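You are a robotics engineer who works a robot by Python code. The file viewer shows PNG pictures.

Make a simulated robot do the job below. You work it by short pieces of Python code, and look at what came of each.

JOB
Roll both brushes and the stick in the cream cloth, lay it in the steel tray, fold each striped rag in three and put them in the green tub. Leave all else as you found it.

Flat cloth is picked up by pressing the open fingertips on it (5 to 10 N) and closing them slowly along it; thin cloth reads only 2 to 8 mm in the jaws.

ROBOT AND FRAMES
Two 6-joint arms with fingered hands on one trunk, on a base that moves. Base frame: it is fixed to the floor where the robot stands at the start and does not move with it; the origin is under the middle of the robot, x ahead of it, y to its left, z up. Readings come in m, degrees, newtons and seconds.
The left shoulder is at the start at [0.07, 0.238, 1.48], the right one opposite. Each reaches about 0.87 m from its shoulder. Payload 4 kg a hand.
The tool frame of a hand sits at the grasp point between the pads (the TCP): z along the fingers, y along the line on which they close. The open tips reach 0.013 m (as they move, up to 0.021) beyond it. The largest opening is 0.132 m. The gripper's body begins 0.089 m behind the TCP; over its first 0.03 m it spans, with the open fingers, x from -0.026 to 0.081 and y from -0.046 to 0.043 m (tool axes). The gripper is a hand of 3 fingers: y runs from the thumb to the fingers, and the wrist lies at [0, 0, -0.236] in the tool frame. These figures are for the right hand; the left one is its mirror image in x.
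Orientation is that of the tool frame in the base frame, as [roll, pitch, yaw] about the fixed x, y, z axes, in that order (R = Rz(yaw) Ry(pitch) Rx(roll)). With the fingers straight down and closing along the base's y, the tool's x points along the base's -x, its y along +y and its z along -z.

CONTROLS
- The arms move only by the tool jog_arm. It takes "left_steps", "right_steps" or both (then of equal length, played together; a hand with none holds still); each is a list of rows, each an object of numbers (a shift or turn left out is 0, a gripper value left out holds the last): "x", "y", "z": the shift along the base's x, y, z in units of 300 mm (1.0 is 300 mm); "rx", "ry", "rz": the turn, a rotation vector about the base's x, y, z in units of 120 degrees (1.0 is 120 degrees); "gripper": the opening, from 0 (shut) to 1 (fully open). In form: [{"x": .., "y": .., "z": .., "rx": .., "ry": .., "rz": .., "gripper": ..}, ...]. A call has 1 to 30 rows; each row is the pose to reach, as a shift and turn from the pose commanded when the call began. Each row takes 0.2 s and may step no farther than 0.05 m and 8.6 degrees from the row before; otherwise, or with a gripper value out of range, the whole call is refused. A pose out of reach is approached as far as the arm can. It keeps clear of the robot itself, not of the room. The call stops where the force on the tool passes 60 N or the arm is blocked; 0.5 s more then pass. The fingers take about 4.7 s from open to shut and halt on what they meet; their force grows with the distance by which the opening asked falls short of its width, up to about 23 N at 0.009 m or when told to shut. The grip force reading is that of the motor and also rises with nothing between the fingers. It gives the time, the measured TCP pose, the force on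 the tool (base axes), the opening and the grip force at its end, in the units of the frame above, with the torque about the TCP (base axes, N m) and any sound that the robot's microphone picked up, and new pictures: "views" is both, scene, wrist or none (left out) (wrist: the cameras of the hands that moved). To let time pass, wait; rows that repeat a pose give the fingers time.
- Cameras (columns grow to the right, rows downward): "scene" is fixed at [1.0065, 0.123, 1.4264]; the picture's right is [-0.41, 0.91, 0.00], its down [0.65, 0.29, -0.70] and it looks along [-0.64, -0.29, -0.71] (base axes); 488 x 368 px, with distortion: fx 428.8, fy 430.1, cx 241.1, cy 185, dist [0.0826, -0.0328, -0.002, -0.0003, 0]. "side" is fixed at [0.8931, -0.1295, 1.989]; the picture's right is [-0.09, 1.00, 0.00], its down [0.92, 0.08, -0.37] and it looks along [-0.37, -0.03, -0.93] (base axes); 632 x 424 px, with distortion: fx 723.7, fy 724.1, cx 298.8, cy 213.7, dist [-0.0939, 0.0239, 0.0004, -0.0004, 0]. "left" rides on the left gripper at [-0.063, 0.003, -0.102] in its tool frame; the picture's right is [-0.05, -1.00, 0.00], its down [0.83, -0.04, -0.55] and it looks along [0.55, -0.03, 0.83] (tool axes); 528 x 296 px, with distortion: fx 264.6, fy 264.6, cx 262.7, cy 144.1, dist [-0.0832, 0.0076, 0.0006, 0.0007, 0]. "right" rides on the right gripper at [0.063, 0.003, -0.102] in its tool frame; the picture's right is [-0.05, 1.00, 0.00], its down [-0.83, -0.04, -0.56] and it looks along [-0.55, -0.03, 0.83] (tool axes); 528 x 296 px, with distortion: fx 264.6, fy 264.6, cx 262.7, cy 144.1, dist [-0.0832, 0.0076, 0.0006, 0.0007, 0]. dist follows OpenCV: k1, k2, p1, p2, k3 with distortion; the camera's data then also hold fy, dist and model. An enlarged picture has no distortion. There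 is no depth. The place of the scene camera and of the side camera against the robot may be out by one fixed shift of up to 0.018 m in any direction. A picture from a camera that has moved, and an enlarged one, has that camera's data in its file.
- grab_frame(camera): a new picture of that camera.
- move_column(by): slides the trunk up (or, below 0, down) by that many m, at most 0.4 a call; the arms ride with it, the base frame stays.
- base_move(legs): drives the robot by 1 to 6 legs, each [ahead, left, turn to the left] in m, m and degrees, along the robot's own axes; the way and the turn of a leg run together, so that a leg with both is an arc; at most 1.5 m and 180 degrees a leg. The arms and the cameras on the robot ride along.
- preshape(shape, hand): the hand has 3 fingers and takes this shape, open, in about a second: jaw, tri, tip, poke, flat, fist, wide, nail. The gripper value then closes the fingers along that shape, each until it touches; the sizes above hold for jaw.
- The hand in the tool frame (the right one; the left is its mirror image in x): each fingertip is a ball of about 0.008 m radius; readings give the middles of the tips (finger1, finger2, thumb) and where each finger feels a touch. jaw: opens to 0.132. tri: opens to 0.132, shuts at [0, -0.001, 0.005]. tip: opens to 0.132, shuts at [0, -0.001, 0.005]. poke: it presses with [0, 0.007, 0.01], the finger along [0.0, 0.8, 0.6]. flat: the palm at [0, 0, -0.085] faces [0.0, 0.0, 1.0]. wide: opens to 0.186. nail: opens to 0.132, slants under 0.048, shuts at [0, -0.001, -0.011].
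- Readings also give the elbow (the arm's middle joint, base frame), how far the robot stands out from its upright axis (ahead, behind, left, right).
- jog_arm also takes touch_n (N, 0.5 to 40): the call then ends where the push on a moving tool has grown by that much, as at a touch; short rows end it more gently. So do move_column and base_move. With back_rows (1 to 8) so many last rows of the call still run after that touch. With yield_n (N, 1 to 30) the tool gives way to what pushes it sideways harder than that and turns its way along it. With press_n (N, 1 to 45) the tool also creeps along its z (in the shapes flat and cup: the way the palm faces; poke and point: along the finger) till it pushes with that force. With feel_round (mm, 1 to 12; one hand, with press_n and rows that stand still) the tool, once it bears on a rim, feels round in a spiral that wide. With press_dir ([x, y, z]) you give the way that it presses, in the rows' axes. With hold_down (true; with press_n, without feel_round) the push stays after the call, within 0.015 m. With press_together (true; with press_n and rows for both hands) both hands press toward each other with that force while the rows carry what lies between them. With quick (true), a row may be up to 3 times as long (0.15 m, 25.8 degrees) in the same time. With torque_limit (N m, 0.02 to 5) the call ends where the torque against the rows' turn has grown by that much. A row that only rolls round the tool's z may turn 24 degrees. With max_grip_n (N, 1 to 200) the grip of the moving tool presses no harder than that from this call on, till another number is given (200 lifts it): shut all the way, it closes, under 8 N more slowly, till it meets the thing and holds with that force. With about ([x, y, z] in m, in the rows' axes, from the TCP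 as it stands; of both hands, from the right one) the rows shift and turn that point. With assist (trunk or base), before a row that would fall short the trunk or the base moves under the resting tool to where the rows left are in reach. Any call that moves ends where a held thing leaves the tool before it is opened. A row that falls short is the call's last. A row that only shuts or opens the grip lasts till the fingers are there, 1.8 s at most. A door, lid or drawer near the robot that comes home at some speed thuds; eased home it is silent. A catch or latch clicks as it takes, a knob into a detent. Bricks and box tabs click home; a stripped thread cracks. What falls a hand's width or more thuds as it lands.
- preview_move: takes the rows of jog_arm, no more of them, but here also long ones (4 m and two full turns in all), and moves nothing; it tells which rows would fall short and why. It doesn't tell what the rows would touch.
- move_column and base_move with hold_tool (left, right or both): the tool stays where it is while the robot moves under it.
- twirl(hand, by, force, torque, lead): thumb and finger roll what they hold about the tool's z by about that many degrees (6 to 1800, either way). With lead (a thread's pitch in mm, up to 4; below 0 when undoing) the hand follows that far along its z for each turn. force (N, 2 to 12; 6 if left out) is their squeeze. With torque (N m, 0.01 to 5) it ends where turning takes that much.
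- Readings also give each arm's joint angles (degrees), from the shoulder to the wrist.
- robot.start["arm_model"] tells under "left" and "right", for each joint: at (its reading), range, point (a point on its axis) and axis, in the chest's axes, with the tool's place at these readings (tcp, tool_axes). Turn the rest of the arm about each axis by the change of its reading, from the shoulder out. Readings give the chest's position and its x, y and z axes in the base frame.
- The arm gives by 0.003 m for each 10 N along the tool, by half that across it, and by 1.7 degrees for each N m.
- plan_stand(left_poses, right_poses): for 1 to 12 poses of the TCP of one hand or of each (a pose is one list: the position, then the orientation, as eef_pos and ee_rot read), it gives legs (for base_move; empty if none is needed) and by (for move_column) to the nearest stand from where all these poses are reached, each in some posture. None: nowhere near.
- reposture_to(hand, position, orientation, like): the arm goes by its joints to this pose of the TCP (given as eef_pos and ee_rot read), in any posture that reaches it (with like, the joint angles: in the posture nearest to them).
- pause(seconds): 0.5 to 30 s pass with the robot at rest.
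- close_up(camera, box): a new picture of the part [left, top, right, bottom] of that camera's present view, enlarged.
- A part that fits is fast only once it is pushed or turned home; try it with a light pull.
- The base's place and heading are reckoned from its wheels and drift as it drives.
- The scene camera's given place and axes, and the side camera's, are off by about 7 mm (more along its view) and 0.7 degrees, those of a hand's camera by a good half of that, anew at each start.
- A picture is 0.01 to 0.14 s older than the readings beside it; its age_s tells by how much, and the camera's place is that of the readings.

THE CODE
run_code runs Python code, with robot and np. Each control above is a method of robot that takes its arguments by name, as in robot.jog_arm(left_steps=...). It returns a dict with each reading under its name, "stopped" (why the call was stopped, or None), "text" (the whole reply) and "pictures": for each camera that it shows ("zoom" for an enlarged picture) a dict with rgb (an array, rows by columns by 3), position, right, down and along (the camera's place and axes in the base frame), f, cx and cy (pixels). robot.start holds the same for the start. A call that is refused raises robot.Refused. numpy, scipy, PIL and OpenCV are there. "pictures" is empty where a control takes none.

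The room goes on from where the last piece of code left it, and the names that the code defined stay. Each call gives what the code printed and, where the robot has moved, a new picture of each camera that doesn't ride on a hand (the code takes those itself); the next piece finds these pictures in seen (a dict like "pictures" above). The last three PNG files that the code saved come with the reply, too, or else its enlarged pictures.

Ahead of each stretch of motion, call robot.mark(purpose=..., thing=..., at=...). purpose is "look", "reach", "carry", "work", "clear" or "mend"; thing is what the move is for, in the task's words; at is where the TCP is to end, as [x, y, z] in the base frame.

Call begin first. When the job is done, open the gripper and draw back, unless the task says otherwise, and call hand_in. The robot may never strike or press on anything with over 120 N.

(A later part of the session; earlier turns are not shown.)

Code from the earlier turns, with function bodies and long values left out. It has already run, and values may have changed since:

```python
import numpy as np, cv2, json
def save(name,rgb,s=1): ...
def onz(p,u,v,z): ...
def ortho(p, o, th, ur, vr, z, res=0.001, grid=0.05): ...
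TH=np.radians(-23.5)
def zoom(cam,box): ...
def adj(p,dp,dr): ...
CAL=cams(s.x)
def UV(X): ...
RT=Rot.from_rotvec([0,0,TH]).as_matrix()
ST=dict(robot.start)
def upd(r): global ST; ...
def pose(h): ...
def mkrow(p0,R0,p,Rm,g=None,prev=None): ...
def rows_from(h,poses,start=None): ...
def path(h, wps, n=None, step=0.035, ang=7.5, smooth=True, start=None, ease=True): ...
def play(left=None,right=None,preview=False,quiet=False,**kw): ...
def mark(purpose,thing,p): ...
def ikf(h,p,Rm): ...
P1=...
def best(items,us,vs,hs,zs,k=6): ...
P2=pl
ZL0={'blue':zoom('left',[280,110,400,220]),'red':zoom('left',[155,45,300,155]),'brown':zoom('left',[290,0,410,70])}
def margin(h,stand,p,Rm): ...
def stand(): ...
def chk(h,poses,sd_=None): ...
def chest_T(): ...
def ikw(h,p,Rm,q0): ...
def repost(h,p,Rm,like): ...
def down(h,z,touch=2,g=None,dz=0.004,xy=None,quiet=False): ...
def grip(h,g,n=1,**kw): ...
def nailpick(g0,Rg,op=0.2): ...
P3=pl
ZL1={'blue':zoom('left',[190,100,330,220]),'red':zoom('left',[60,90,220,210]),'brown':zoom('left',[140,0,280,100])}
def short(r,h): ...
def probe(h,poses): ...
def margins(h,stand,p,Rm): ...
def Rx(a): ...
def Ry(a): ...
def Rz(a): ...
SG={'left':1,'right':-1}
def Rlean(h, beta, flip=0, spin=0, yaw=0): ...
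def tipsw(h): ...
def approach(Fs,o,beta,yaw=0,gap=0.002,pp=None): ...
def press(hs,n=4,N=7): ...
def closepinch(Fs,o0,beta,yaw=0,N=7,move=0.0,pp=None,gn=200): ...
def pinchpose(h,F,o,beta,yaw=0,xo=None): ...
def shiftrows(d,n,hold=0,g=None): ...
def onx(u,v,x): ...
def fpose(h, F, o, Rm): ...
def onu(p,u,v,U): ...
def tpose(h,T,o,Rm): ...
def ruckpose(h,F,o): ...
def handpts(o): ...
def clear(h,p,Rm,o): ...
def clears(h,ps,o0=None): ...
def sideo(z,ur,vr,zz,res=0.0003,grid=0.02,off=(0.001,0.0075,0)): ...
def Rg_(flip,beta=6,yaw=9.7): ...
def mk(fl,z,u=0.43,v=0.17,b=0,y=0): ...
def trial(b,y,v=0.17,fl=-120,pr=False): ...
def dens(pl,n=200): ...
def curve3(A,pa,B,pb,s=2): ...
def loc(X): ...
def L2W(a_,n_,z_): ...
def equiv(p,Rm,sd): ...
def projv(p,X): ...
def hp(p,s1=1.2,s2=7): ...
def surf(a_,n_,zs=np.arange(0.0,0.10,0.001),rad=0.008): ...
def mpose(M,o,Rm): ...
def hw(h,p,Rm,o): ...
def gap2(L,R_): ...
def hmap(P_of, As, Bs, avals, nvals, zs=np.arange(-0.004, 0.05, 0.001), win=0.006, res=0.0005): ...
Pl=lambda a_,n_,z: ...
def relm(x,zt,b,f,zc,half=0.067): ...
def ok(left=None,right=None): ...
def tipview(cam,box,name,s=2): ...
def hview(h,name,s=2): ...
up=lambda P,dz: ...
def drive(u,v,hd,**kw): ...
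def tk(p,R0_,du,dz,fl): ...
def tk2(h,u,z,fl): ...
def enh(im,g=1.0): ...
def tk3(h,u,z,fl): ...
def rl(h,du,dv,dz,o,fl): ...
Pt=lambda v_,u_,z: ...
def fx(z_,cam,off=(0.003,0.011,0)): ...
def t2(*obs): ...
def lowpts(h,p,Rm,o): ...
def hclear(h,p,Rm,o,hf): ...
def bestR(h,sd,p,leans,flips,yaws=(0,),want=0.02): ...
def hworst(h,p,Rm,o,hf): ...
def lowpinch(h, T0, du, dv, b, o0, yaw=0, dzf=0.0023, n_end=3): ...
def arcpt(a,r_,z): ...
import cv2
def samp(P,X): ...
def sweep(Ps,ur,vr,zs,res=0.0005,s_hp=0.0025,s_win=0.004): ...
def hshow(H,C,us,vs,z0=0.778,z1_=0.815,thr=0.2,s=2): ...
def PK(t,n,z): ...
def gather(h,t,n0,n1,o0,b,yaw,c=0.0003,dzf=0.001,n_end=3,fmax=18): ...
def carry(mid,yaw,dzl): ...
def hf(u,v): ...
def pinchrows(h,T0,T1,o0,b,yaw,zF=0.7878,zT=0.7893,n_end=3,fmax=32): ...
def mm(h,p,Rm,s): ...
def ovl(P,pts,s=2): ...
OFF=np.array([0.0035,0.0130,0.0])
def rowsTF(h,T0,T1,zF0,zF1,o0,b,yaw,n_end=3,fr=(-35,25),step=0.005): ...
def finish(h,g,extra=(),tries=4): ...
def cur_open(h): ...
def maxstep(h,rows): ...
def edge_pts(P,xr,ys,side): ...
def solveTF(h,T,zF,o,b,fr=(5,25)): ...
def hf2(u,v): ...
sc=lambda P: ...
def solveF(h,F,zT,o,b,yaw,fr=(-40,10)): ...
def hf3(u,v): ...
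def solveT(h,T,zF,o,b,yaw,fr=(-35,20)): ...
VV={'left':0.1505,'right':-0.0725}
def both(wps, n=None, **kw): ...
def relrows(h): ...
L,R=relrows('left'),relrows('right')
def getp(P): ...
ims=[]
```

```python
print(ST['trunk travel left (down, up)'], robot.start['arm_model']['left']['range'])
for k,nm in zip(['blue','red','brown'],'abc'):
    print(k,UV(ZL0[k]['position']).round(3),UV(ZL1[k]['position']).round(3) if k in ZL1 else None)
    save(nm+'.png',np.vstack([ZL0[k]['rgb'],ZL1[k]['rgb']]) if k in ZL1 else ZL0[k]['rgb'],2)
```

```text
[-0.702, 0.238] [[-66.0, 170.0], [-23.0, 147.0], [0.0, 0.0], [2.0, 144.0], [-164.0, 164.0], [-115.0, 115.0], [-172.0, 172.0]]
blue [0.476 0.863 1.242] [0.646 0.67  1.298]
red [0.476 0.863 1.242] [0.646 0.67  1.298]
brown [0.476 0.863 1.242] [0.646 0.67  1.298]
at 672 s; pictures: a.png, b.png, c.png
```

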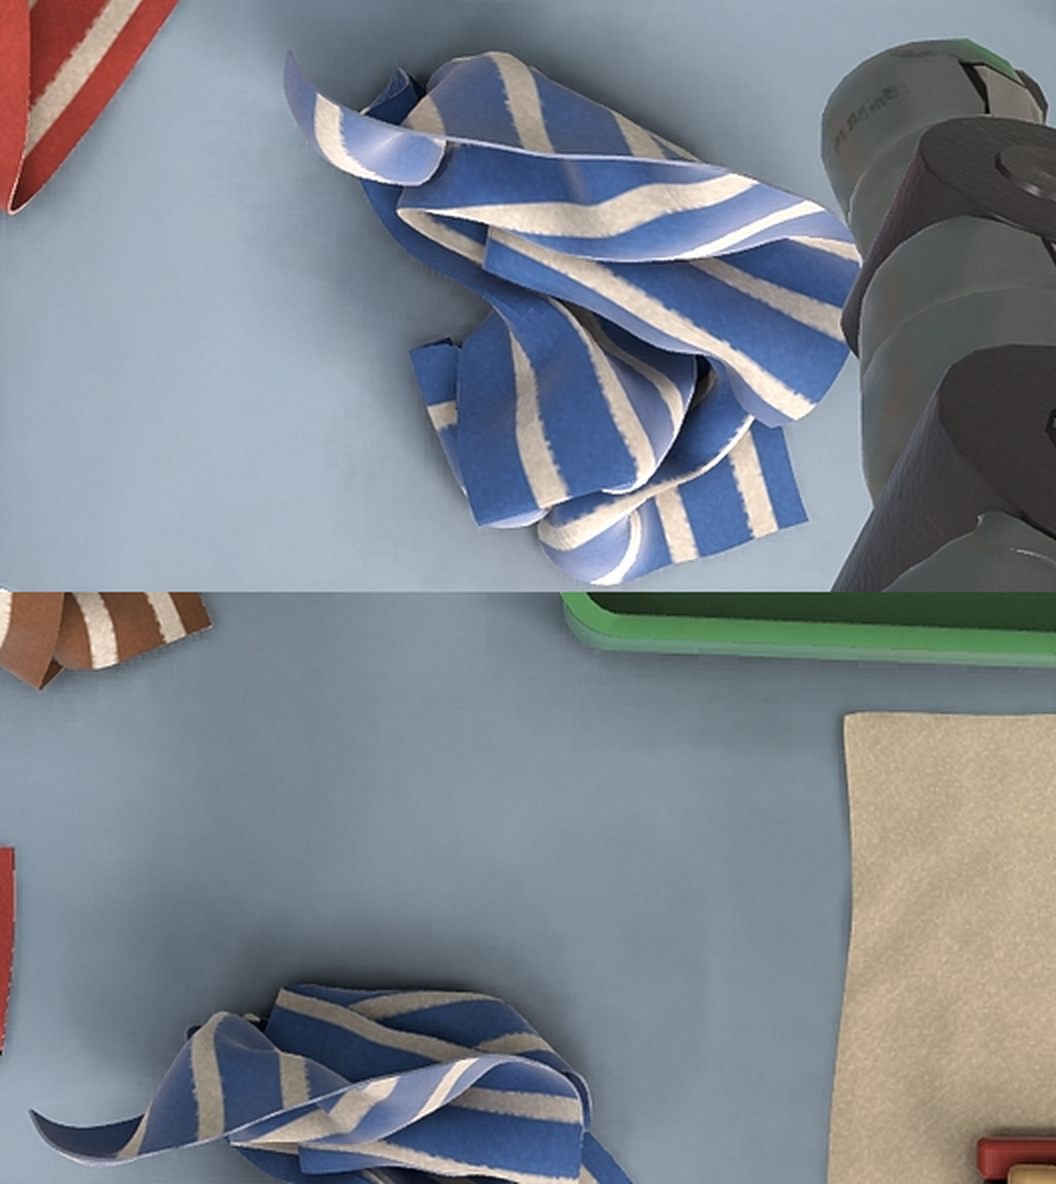

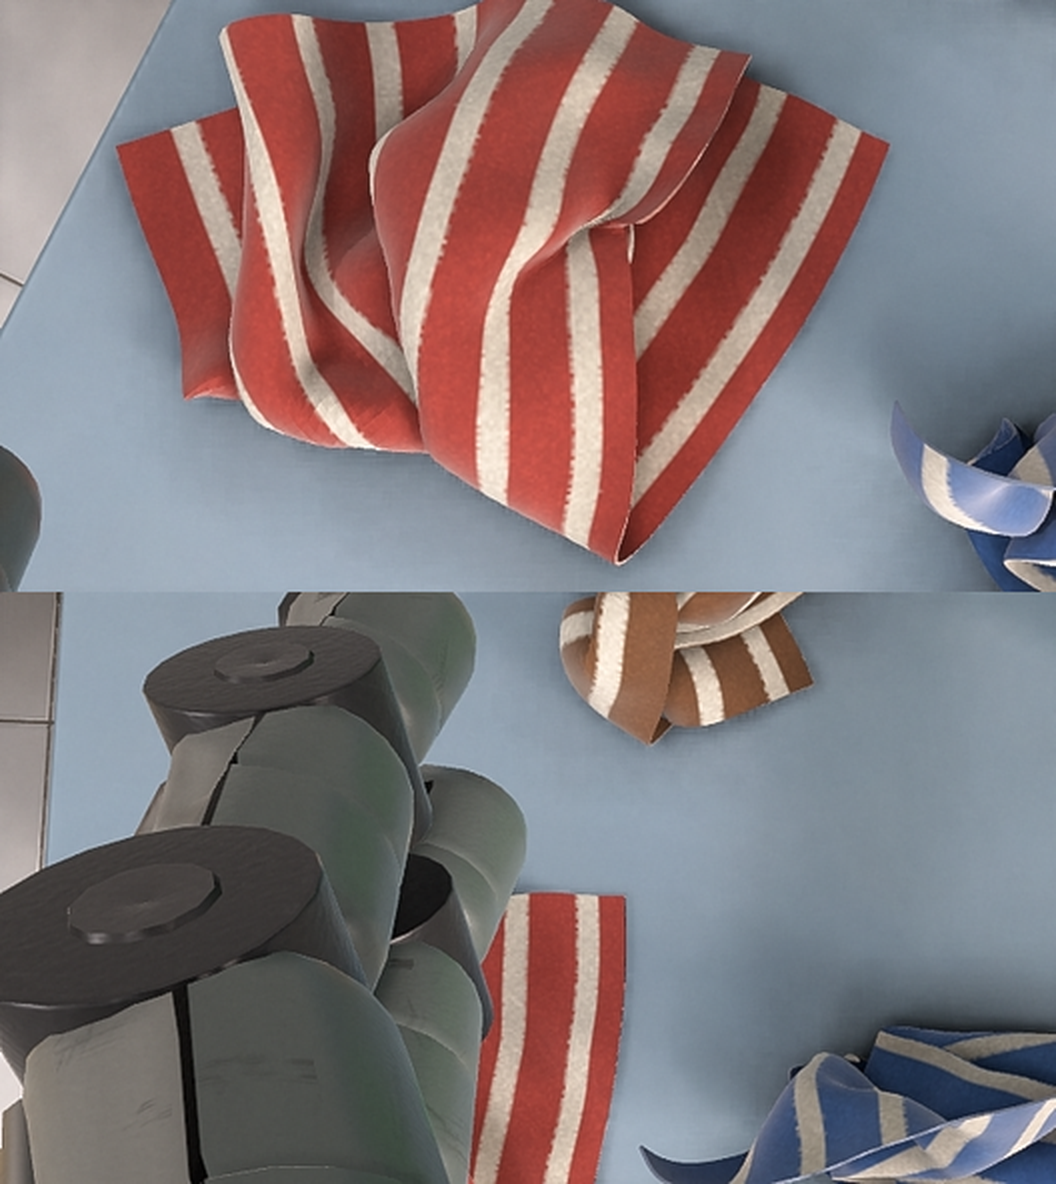

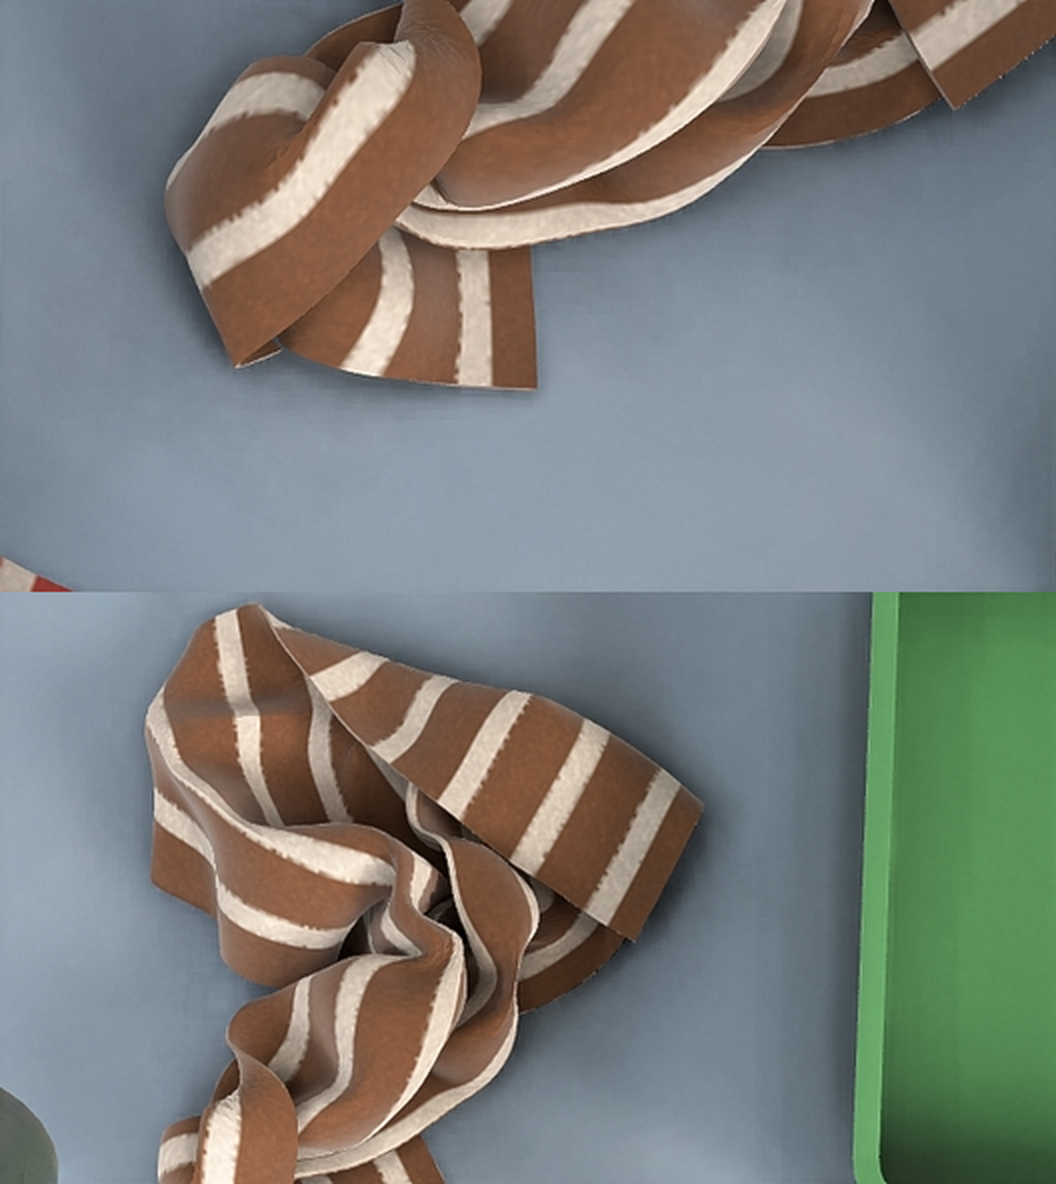

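```python
print(t2((ZL0['blue'],288,50),(ZL1['blue'],32,1110-592)))
print(t2((ZL0['blue'],320,93),(ZL1['blue'],122,1158-592)))
def row_(name,h,p,Rm,sds): print('%-22s'%name,' '.join(mm(h,p,Rm,s) for s in sds))
vc=0.30
sds=[(u,vc,0,z) for u in (-0.02,0.04,0.09) for z in (1.26,1.34,1.42)]
print(sds)
for b,f in [(55,0),(55,-20),(40,-20),(30,-20)]: row_('pick %d %d'%(b,f),'left',[0.545,0.81,0.82],Rlean('left',b,f),sds)
for za in (1.15,1.25):
  for ua in (0.45,0.52):
    for b,f in [(45,-30),(60,0),(60,-30),(80,0)]: row_('A %.2f %.2f %d %d'%(ua,za,b,f),'left',[ua,vc+0.02,za],Rlean('left',b,f),sds)
    for b,f in [(90,0),(105,0)]: row_(' B %.2f %.2f %d %d'%(ua,za,b,f),'right',[ua,vc-0.02,za-0.29],Rlean('right',b,f),sds)
for u,z,b,f in [(0.34,1.0,45,-20),(0.34,0.9,45,-20),(0.45,0.92,40,-10),(0.63,0.83,36,0),(0.63,0.83,36,15),(0.55,0.88,36,-30),(0.45,0.80,36,-60),(0.36,0.77,40,-80),(0.27,0.79,40,-80),(0.32,0.86,45,-30),(0.42,0.80,45,36),(0.42,0.80,55,25)]:
    row_('lay %.2f %.2f %d %d'%(u,z,b,f),'left',[u,vc+0.13,z],Rlean('left',b,f),sds)
```

```text
(array([0.5533, 0.8315, 0.8381]), array([0.0004, 0.0004]))
(array([0.5415, 0.8096, 0.827 ]), array([0.0098, 0.0098]))
[(-0.02, 0.3, 0, 1.26), (-0.02, 0.3, 0, 1.34), (-0.02, 0.3, 0, 1.42), (0.04, 0.3, 0, 1.26), (0.04, 0.3, 0, 1.34), (0.04, 0.3, 0, 1.42), (0.09, 0.3, 0, 1.26), (0.09, 0.3, 0, 1.34), (0.09, 0.3, 0, 1.42)]
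pick 55 0              -116f -152f -194f  -77f -115f -159f  -47f  -87f -133f
pick 55 -20             -89f -127f -172f  -53f  -93f -140f  -26f  -67f -115f
pick 40 -20             -34f  -71f -114f    3f  -35f  -80f   32f   -8f  -55f
pick 30 -20               1f  -35f  -78f   40f    2f  -43f   70f   30f  -17f
A 0.45 1.15 45 -30      -62a  -86a  -67a -165a -176a -132a  -32r  -30r -230a
A 0.45 1.15 60 0         -6w   11w   34w  -20w   -2w   24w  -34w  -14w   16w
A 0.45 1.15 60 -30       28w   28a   33a    7w   11a   20a  -10r  -15a    4a
A 0.45 1.15 80 0         66r   80r   81a   34r   46r   68r   17r   26r   45r
 B 0.45 1.15 90 0        62f    3f  -60f   83a   40f  -27f   84a   67f   -2f
 B 0.45 1.15 105 0       17f  -45f -111f   55f  -11f  -80f   73a   14f  -57f
A 0.52 1.15 45 -30       -4w  -17a  -25a  -50a  -76a  -60a -122a -138a -106a
A 0.52 1.15 60 0         11w   27w   48w   -3w   13w   36w  -15w    2w   27w
A 0.52 1.15 60 -30       48w   54a   43a   31w   31a   35a   14w   18a   26a
A 0.52 1.15 80 0         76w   82w   89w   73r   81w   80a   43r   56r   80r
 B 0.52 1.15 90 0        10f  -44f -104f   54f   -4f  -66f   82a   28f  -38f
 B 0.52 1.15 105 0      -31f  -89f -151f   11f  -51f -116f   43f  -22f  -90f
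A 0.45 1.25 45 -30      -71w  -53a  -84a -116w -148a -182a -161w  -28r  -33r
A 0.45 1.25 60 0        -17w   -9w    6w  -28w  -22w   -7w  -38w  -36w  -20w
A 0.45 1.25 60 -30        4w   22w   28a  -18w    0w    9a  -40w  -10r  -15a
A 0.45 1.25 80 0         63r   64r   76r   32r   33r   42r   15r   16r   23r
 B 0.45 1.25 90 0        86a   76f   18f   90a   84a   56f   73r   85a   80a
 B 0.45 1.25 105 0       75a   32f  -29f   76a   71f    6f   77a   74a   32f
A 0.52 1.25 45 -30      -29w  -10w  -12a  -65w  -45w  -72a -100w -109a -142a
A 0.52 1.25 60 0         -2w    8w   22w  -15w   -6w    8w  -24w  -18w   -3w
A 0.52 1.25 60 -30       27w   43w   59a    8w   25w   32a  -10w    8w   16a
A 0.52 1.25 80 0         70w   74w   80w   69r   71r   80w   41r   42r   52r
 B 0.52 1.25 90 0        69f   23f  -30f   86a   68f   11f   88a   84a   43f
 B 0.52 1.25 105 0       35f  -17f  -74f   75a   25f  -35f   76a   58f   -5f
lay 0.34 1.00 45 -20      2r   13r   33r  -40r    1r   19r  -82r  -22r   10r
lay 0.34 0.90 45 -20     17r   41r   82r    4r   25r   61r   -5r   16r   49r
lay 0.45 0.92 40 -10     44w   80w  111a   34r   56r   95r   17r   36r   69r
lay 0.63 0.83 36 0       -1f  -35f  -77f   54f   16f  -29f   58w   58f   10f
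lay 0.63 0.83 36 15     -49f  -82f -122f    6f  -29f  -72f   30w   13f  -32f
lay 0.55 0.88 36 -30    103a   95a   75f   65r  102r   94a   42r   72r   96a
lay 0.45 0.80 36 -60     84r   91a   53f   63r   93a   75f   52r   96a   85a
lay 0.36 0.77 40 -80    109a   73f   -5f  108s   85f    5f   81s   89f    9f
lay 0.27 0.79 40 -80     82s  100a   28f   50s   95s   30f   26s   76s   26f
lay 0.32 0.86 45 -30     19r   50r  102r    9r   36r   84r    4r   30r   74r
lay 0.42 0.80 45 36       1w    6f  -49f   -7w   30w   -9f   -6w   25w   22f
lay 0.42 0.80 55 25      38w   25f  -33f   40w   64w    4f   48w   66w   32f
at 672 s; pictures: none, as the robot has not moved
```

```python
mark('reach','blue striped rag',[0.545,0.812,0.825])
r=upd(robot.move_column(by=0.084)); s=stand(); print(np.round(s,3))
tgt=np.array([0.10,0.50]); d=np.array([s[0]-tgt[0],s[1]-tgt[1],0])
pL=np.array([0.535,0.90,0.93])+d; pR=np.array([0.52,0.30,0.97])+d
print(pL,pR)
n=14
L=path('left',[(pL,Rlean('left',50,-10),0.045/.132)],n); R=path('right',[(pR,Rlean('right',90,0),0.045/.132)],n)
print(chk('left',L),chk('right',R),maxstep('left',L),maxstep('right',R))
print('wrist R',pR-0.236*Rlean('right',90,0)[:,2])
if ok(L,R):
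    play(L,R,quiet=True)
    drive(tgt[0],tgt[1],0)
    A0=hview('left','a.png')
    save('b.png',zoom('side',[110,290,330,424])['rgb'],2)
```

```text
[0.21  0.042 0.2   1.34 ]
[0.64538679 0.44153658 0.93      ] [ 0.63038679 -0.15846342  0.97      ]
(0.081, 'far', 13) (0.069, 'wrist', 13) (0.0228, 1.33) (0.0119, 4.41)
wrist R [ 0.63038679 -0.39446342  0.97      ]
left uvz [0.5306 0.8994 0.9312] z [ 0.11 -0.77 -0.63] y [0.98 0.   0.18] open 0.045 gf 0.0 F [1.1 0.5 3.1] q [4.4, 50.1, 0.0, 72.4, 101.0, -89.8, -21.9]
right uvz [0.5168 0.2995 0.9704] z [ 0.  1. -0.] y [ 1. -0.  0.] open 0.045 gf 0.0 F [-1.7 -3.2  1.3] q [3.9, 27.2, 0.0, 73.4, 116.1, -97.0, -11.2]
t 680.1 stopped None chest [0.095 0.499 1.34 ] base [0.2842, 0.4212, -23.3]
at 680 s; pictures: scene, side, a.png, b.png
```

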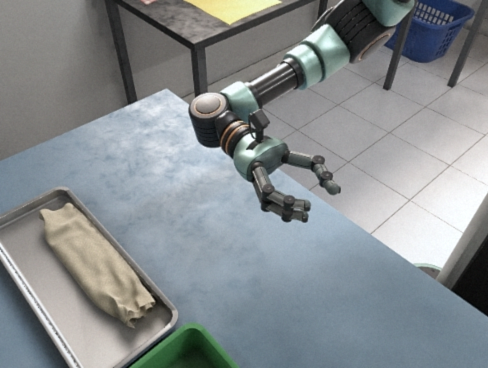

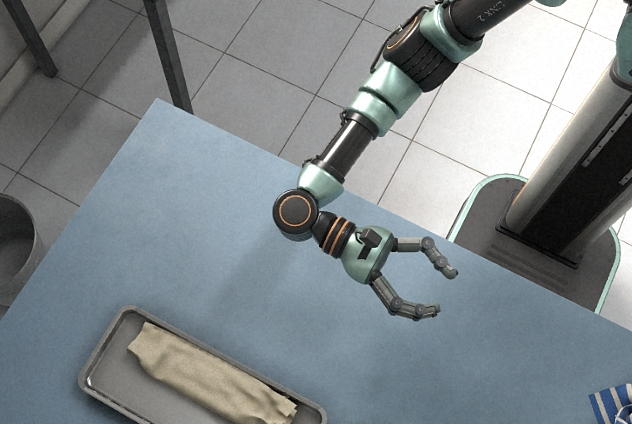

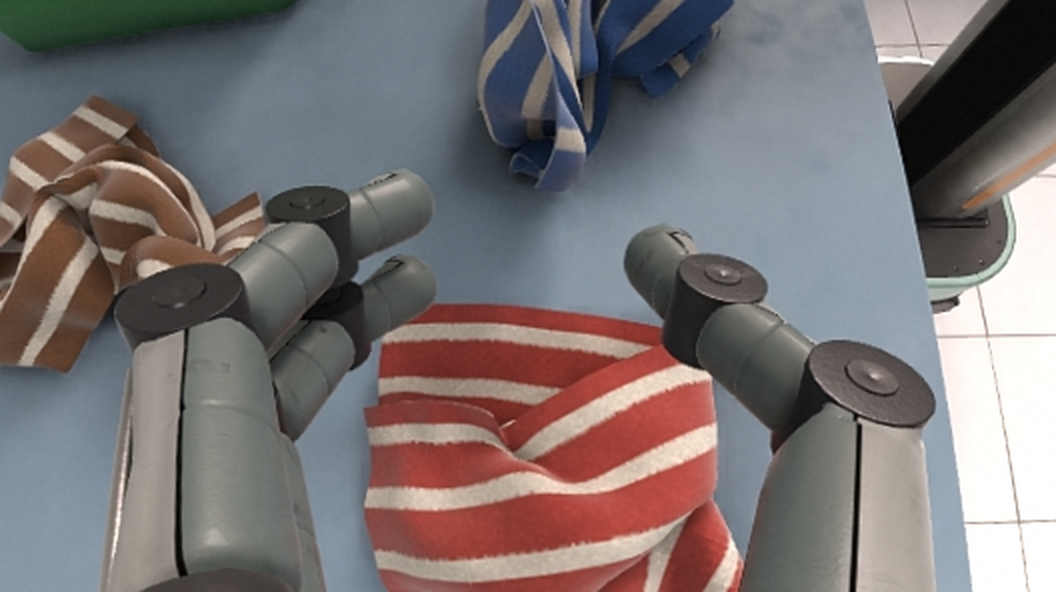

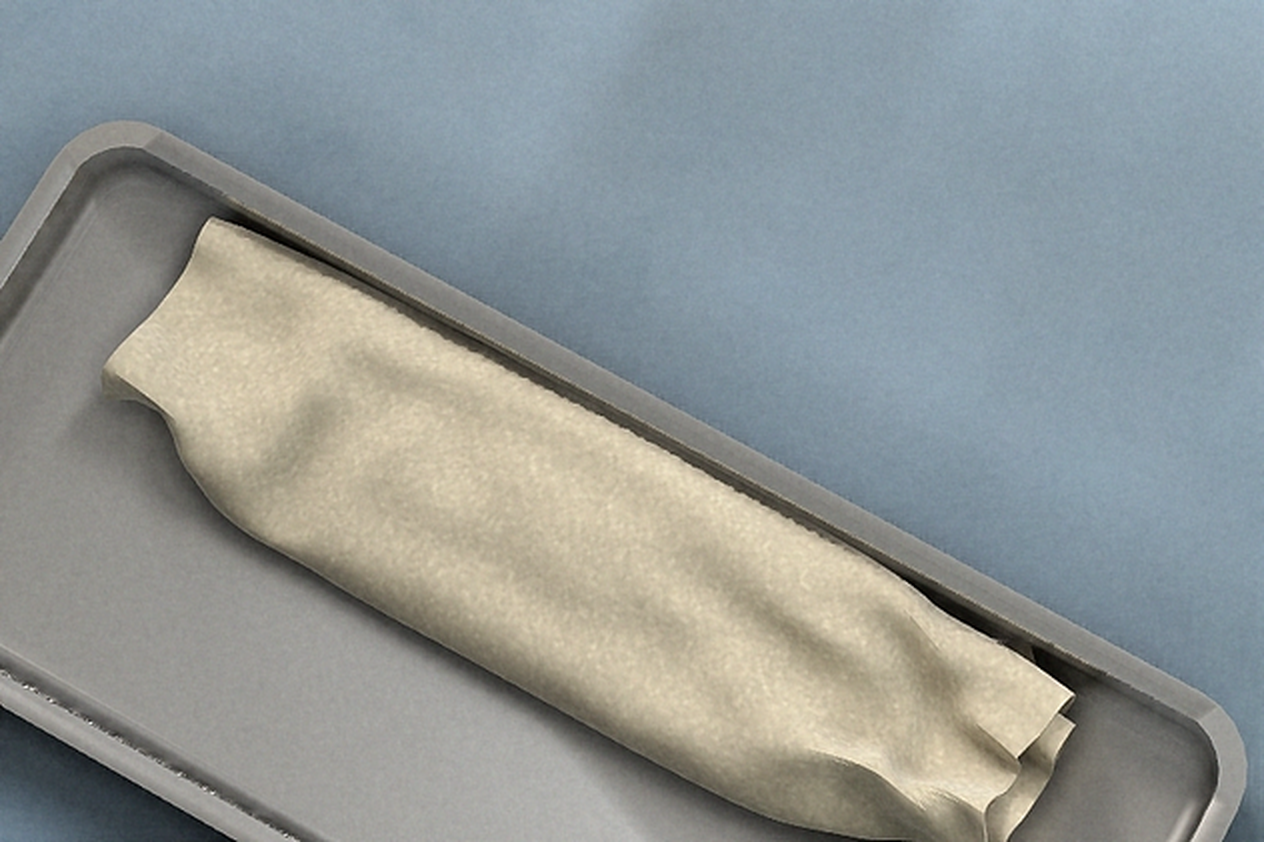

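```python
B0=zoom('left',[200,0,380,120]); save('a.png',B0['rgb'],2)
Zs=zoom('side',[360,220,480,330]); Zc=zoom('scene',[250,140,360,230])
save('b.png',ovl(fx(Zs,'side',OFF),tipsw('right')))
save('c.png',ovl(fx(Zc,'scene',OFF),tipsw('right')))
RED0=zoom('left',[170,130,400,296]); BRN0=zoom('left',[0,30,200,200])
```

```text
at 680 s; pictures: a.png, b.png, c.png
```

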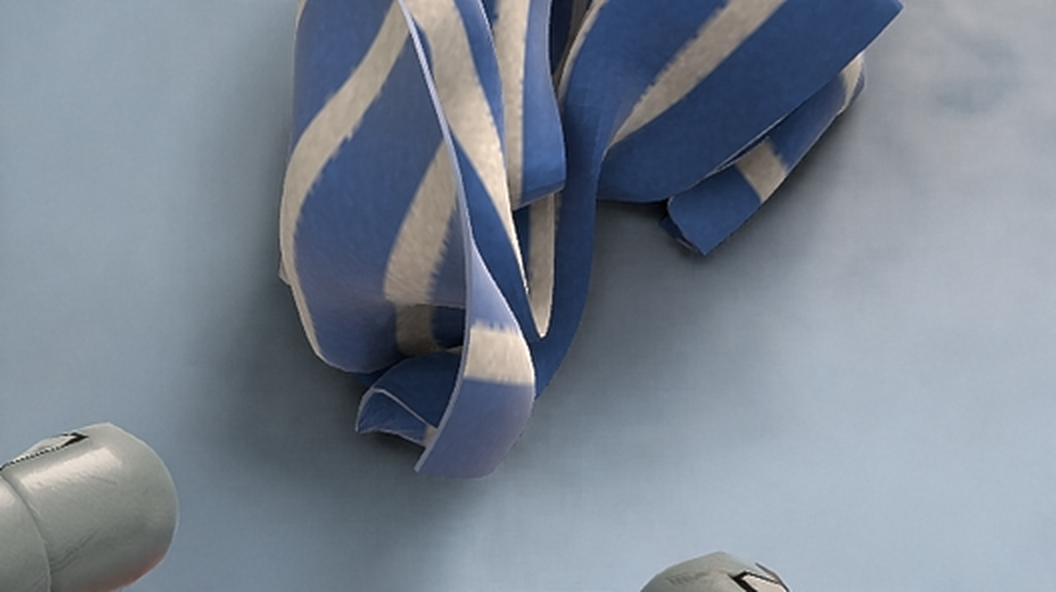

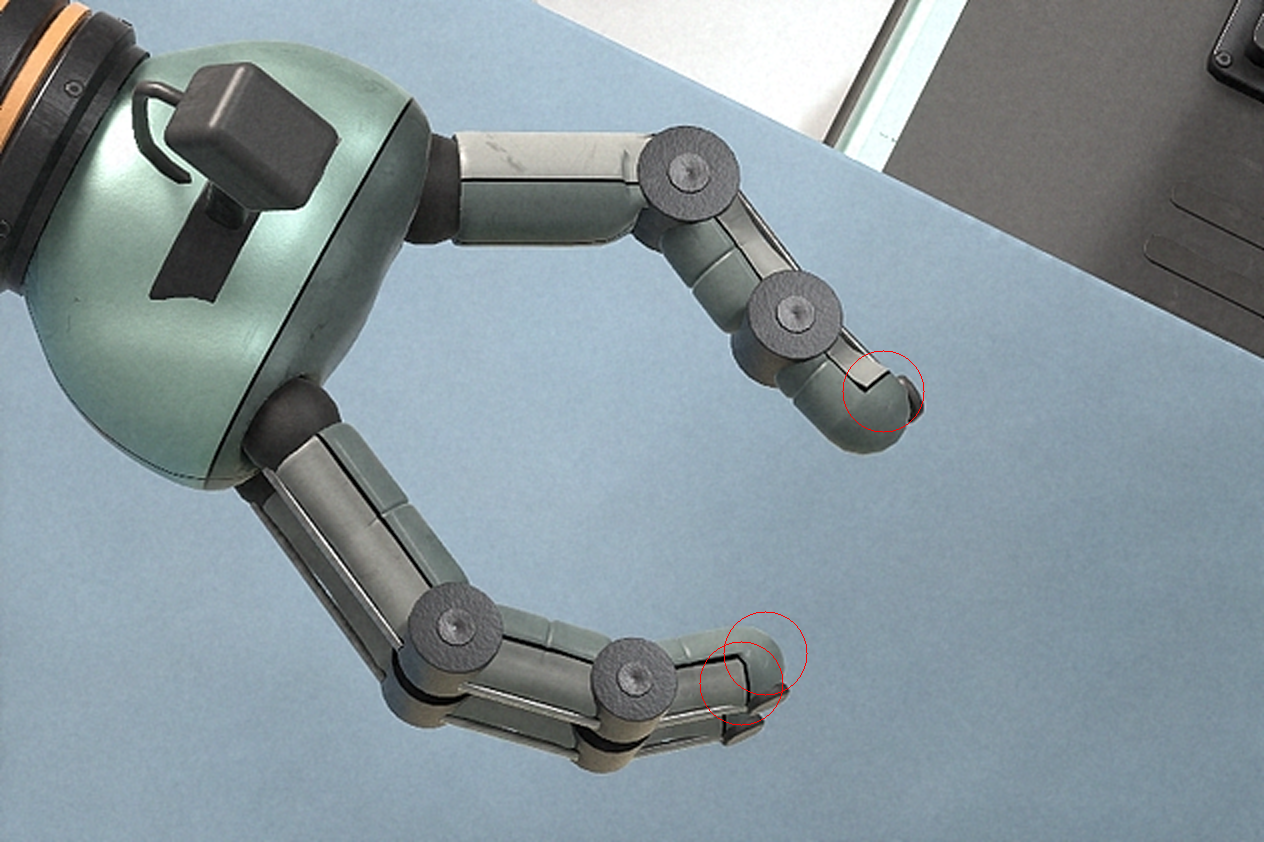

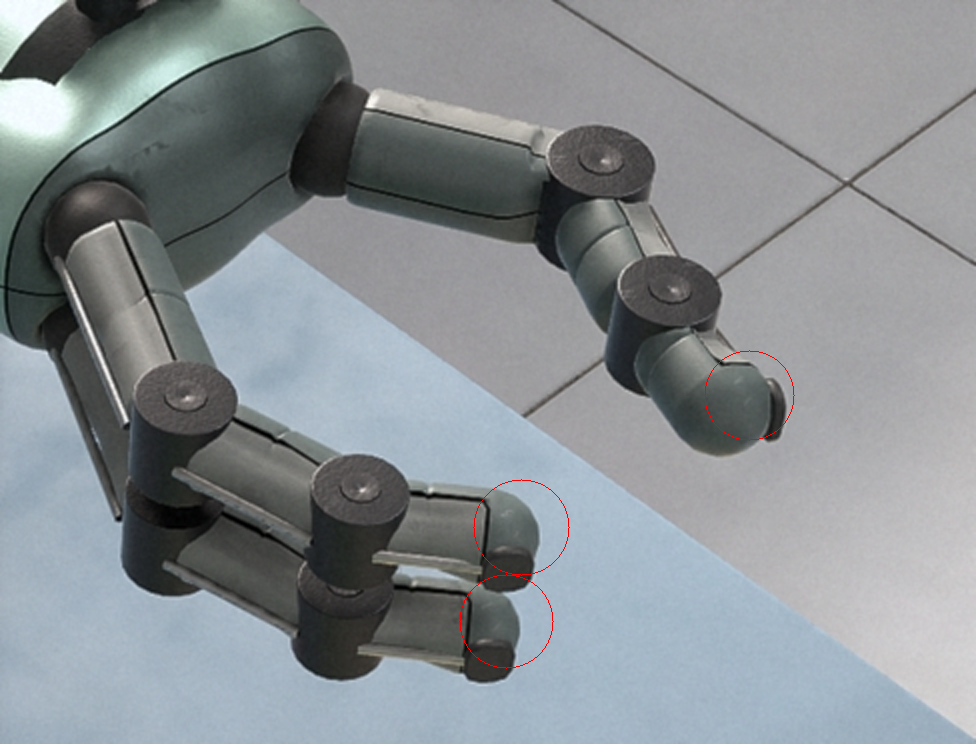

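```python
X,e=t2((fx(Zs,'side',OFF),864,407),(fx(Zc,'scene',OFF),724,408)); print(X,e,tipsw('right')[2],tipsw('right')[2]-X)
OFF=np.array(OFF)+np.r_[(tipsw('right')[2]-X)[:2],0]; print(OFF)
def sh(P,off):
    Q=dict(adj(P,*CAL['left'])); Q['position']=np.array(Q['position'])+RT@np.array(off); return Q
Bn=adj(B0,*CAL['left']); Z1=sh(ZL1['blue'],OFF); Z0=sh(ZL0['blue'],OFF)
print('tip',t2((Bn,417,470),(Z1,32,518)),t2((Bn,417,470),(Z0,288,50)))
top1=[(32,518),(50,535),(80,552),(122,566),(150,562),(200,550),(260,534),(330,510)]
print(curve3(Bn,[(417,470),(440,425),(460,375),(468,325),(467,240),(448,140)],Z0,[(288,50),(300,75),(320,93),(360,115),(400,128),(445,138),(600,157)]).round(4))
print(curve3(Bn,[(450,475),(487,477),(520,435),(535,385)],Z0,[(288,50),(284,90),(295,125),(310,150),(340,170),(370,180),(430,184)]).round(4))
save('a.png',ovl(sh(getp(P1),OFF) if False else getp(P1),[],4)[0:500,900:1900])
```

```text
[0.4889 0.302  0.968 ] [0. 0.] [0.48503751 0.30378226 0.96992476] [-0.00386249  0.00178226  0.00192476]
[-0.00036249  0.01478226  0.        ]
tip (array([0.5454, 0.8382, 0.8476]), array([0.0076, 0.0076])) (array([0.5397, 0.8489, 0.876 ]), array([0.0051, 0.0051]))
[[0.5417 0.8315 0.8413 0.0025]
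 [0.5363 0.836  0.8662 0.0039]
 [0.5322 0.8384 0.8852 0.0047]
 [0.5298 0.8406 0.9009 0.0046]
 [0.5274 0.8416 0.9193 0.0035]
 [0.5262 0.8428 0.9368 0.0016]]
[[0.5328 0.8347 0.8443 0.    ]
 [0.5289 0.8248 0.8246 0.0014]
 [0.5236 0.8285 0.8486 0.0035]
 [0.5206 0.8312 0.8696 0.0037]]
at 680 s; pictures: a.png
```

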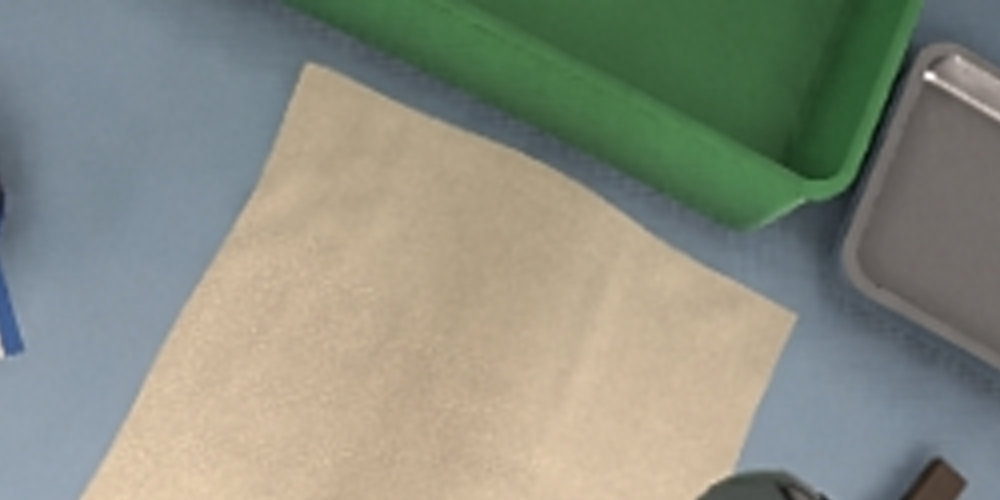

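```python
An=adj(A0,*CAL['left'])
print([UV(onz(An,x/2,y/2,0.78)).round(4) for x,y in [(868,5),(890,130),(943,440),(968,585)]])
L=path('left',[(np.array([0.529,0.862,0.872]),Rlean('left',50,-10),0.040/.132)],5)
if ok(L):
    play(L)
    A1=hview('left','b.png'); B1=zoom('left',[170,0,390,150]); save('a.png',B1['rgb'],2)
```

```text
[array([0.3471, 0.6785, 0.78  ]), array([0.3514, 0.7676, 0.78  ]), array([0.3526, 0.9322, 0.78  ]), array([0.3492, 0.995 , 0.78  ])]
left uvz [0.529  0.8632 0.871 ] z [ 0.11 -0.77 -0.63] y [0.98 0.   0.17] open 0.0406 gf 0.0 F [1.2 0.6 3. ] q [4.4, 41.4, 0.0, 69.5, 92.8, -87.3, -25.1]
right uvz [0.5166 0.3015 0.9708] z [ 0.  1. -0.] y [ 1. -0.  0.] open 0.045 gf 0.1 F [-1.9 -3.3  1.4] q [3.8, 27.2, 0.0, 73.5, 116.2, -97.0, -11.2]
t 681.4 stopped None chest [0.095 0.501 1.34 ] base [0.2843, 0.4216, -23.3]
  | left joints allow a turn about the tool's z of: [140.0, -190.0]
at 681 s; pictures: scene, side, b.png, a.png
```

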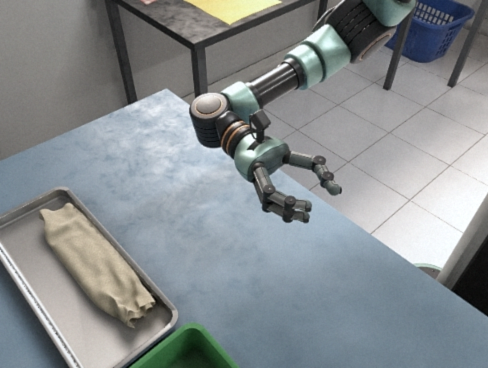

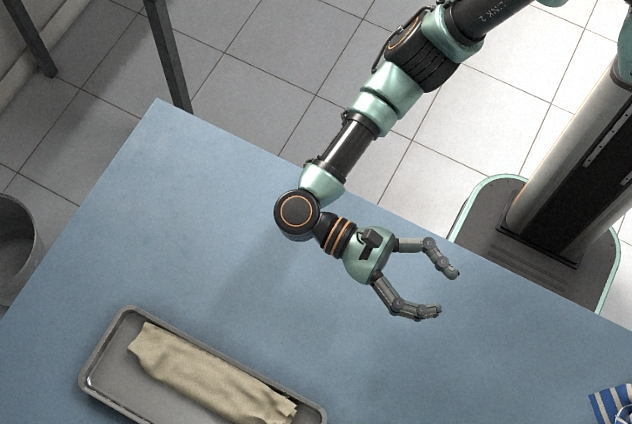

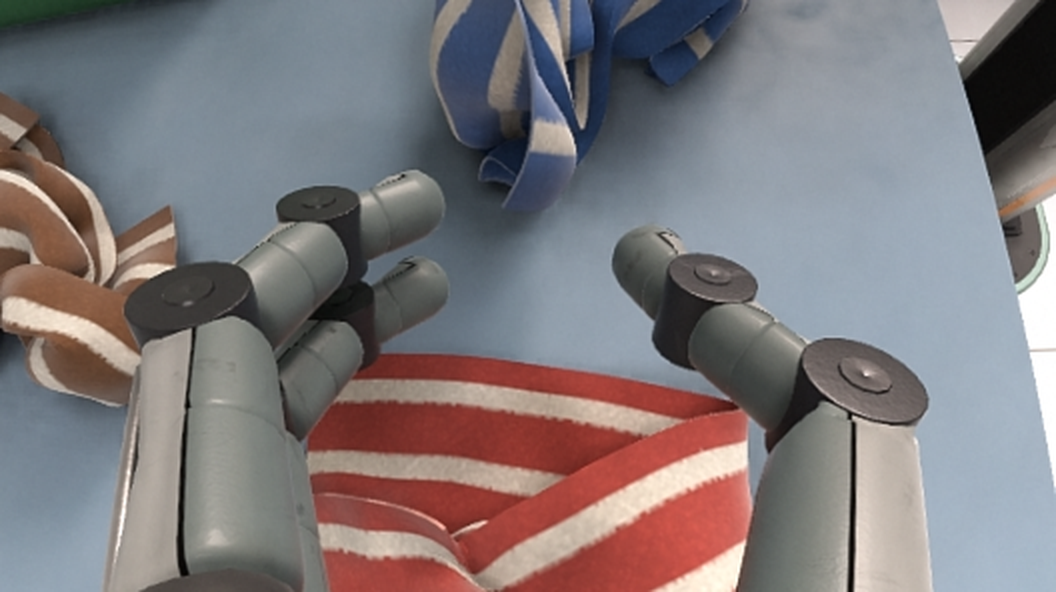

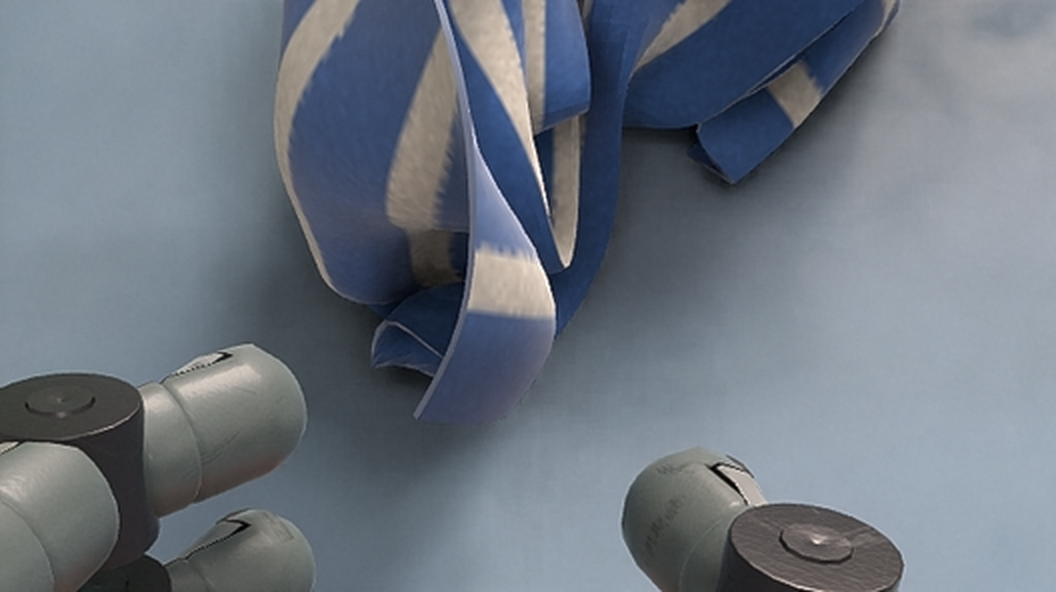

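```python
print(CAL['left'],A1.keys())
for nm,(Pa,Pb) in {'raw':(B0,B1),'cal':(adj(B0,*CAL['left']),adj(B1,*CAL['left']))}.items():
    print(nm)
    for a,b in [((417,470),(416,417)),((463,378),(467,312)),((470,325),(476,248)),((534,385),(554,320)),((357,431),(373,366)),((706,254),(733,183)),((487,477),(490,421))]:
        print(t2((Pa,*a),(Pb,*b)))
print([UV(onz(A1,x/2,y/2,0.78)).round(4) for x,y in [(938,5),(960,70),(1003,230),(1050,480)]])
save('a.png',ovl(B1,tipsw('left')))
```

```text
(array([-0.00030455,  0.00056016,  0.00101658]), array([-0.00359829,  0.00413187,  0.0024103 ])) dict_keys(['position', 'right', 'down', 'along', 'f', 'cx', 'cy', 'fy', 'dist', 'model', 'age_s', 'rgb'])
raw
(array([0.5383, 0.8385, 0.8507]), array([0.0003, 0.0003]))
(array([0.5302, 0.825 , 0.8573]), array([0.0005, 0.0005]))
(array([0.5298, 0.811 , 0.852 ]), array([0.0003, 0.0003]))
(array([0.5183, 0.8197, 0.8451]), array([0.0005, 0.0005]))
(array([0.5606, 0.797 , 0.7905]), array([0.0005, 0.0005]))
(array([0.4736, 0.7152, 0.7371]), array([0., 0.]))
(array([0.5258, 0.8444, 0.8602]), array([0.0003, 0.0003]))
cal
(array([0.5371, 0.8394, 0.8547]), array([0.0005, 0.0005]))
(array([0.5294, 0.8254, 0.86  ]), array([0.0007, 0.0007]))
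(array([0.5293, 0.8096, 0.852 ]), array([0.0005, 0.0005]))
(array([0.5174, 0.8233, 0.8534]), array([0.0007, 0.0007]))
(array([0.5594, 0.7975, 0.7939]), array([0.0006, 0.0006]))
(array([0.4717, 0.7077, 0.7308]), array([0.0001, 0.0001]))
(array([0.5248, 0.846 , 0.8655]), array([0.0001, 0.0001]))
[array([0.3527, 0.7046, 0.78  ]), array([0.3517, 0.7417, 0.78  ]), array([0.3516, 0.818 , 0.78  ]), array([0.3529, 0.9123, 0.78  ])]
at 681 s; pictures: a.png
```

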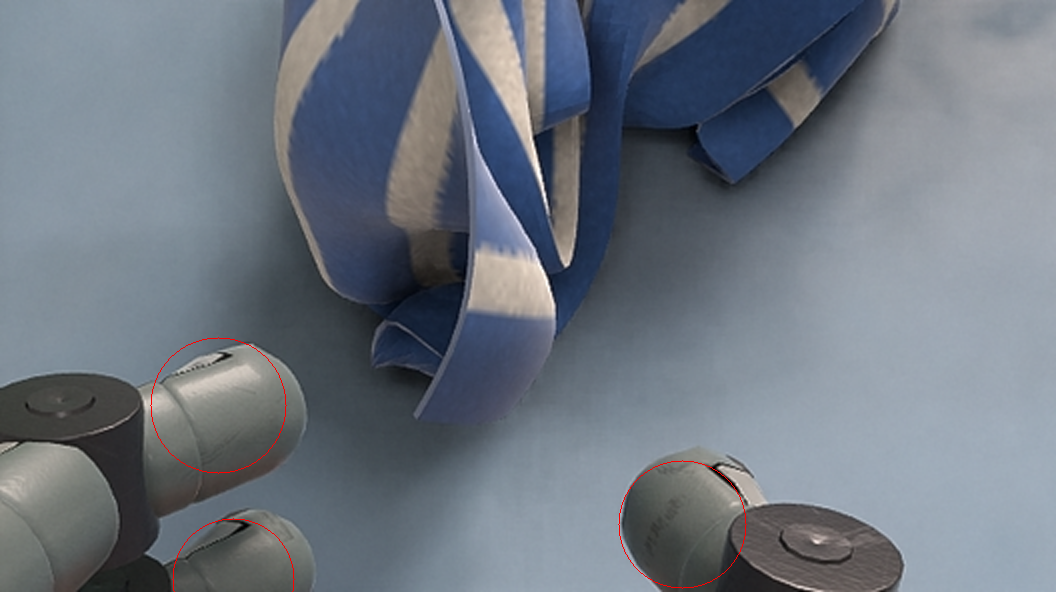

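```python
p1,p2,p3=getp(P1),getp(P2),getp(P3)
print('brown corner now',UV(onz(A1,171/2,205/2,0.783)).round(4),UV(onz(A0,259/2,193/2,0.783)).round(4),'ZL0',UV(onz(ZL0['brown'],538/2,388/2,0.783)).round(4),'ZL1',UV(onz(ZL1['red'],814/2,(686-592)/2,0.783)).round(4),'P2',UV(onz(p2,680/2,(711-592)/2,0.783)).round(4))
dn=UV(onz(A1,171/2,205/2,0.783))
def shf(P,off):
    Q=dict(P); Q['position']=np.array(Q['position'])+RT@np.array(off); return Q
d0=dn-UV(onz(ZL0['brown'],538/2,388/2,0.783)); d1=dn-UV(onz(ZL1['red'],814/2,(686-592)/2,0.783)); d2=dn-UV(onz(p2,680/2,(711-592)/2,0.783))
print(d0,d1,d2)
print(t2((B1,416,417),(shf(ZL1['blue'],d1),32,518)))
print(t2((B1,416,417),(shf(p1,d2),264,16)))
print(t2((B1,416,417),(shf(p1,d2),264,16),(shf(ZL1['blue'],d1),32,518),(shf(ZL0['blue'],d0),288,50)))
im=cv2.resize(p1['rgb'][0:100,120:240],None,fx=8,fy=8,interpolation=cv2.INTER_CUBIC); save('a.png',im)
```

```text
brown corner now [0.7178 0.7986 0.783 ] [0.7177 0.7989 0.783 ] ZL0 [0.7336 0.7925 0.783 ] ZL1 [0.7347 0.79   0.783 ] P2 [0.7349 0.7932 0.783 ]
[-0.01583314  0.00613012  0.        ] [-0.01696288  0.00864323  0.        ] [-0.01714315  0.00548378  0.        ]
(array([0.5383, 0.8369, 0.8472]), array([0.0005, 0.0005]))
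(array([0.5376, 0.8316, 0.8341]), array([0.0038, 0.0038]))
(array([0.5371, 0.8357, 0.8368]), array([0.0047, 0.006 , 0.0046, 0.0023]))
at 681 s; pictures: a.png
```

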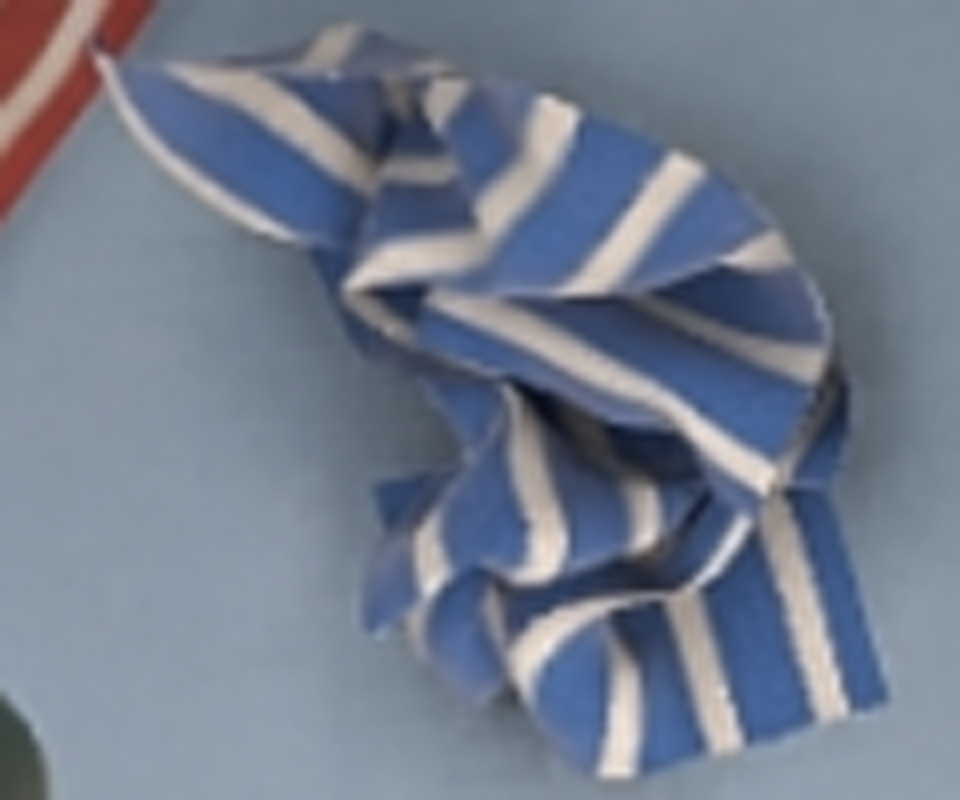

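```python
Rg=Rlean('left',46,-4); pg=np.array([0.525,0.816,0.833])
L=path('left',[(pg-0.02*Rg[:,2],Rg,0.034/.132),(pg,Rg,0.034/.132)],6)
print(chk('left',L))
if ok(L):
    mark('reach','blue striped rag corner',pg)
    play(L)
    B2=zoom('left',[170,0,390,190]); save('a.png',B2['rgb'],2)
```

```text
(0.075, 'far', 0)
left uvz [0.5246 0.8161 0.8338] z [ 0.05 -0.72 -0.69] y [ 1.   -0.    0.07] open 0.0329 gf 0.0 F [1.  0.7 2.9] q [4.9, 33.5, 0.0, 72.3, 80.0, -87.7, -17.0]
right uvz [0.5166 0.3013 0.9708] z [ 0.  1. -0.] y [ 1. -0.  0.] open 0.045 gf 0.1 F [-1.9 -3.4  1.4] q [3.8, 27.2, 0.0, 73.5, 116.2, -97.0, -11.2]
t 683.1 stopped None chest [0.095 0.501 1.34 ] base [0.2843, 0.4215, -23.3]
  | left joints allow a turn about the tool's z of: [150.0, -190.0]
at 683 s; pictures: scene, side, a.png
```

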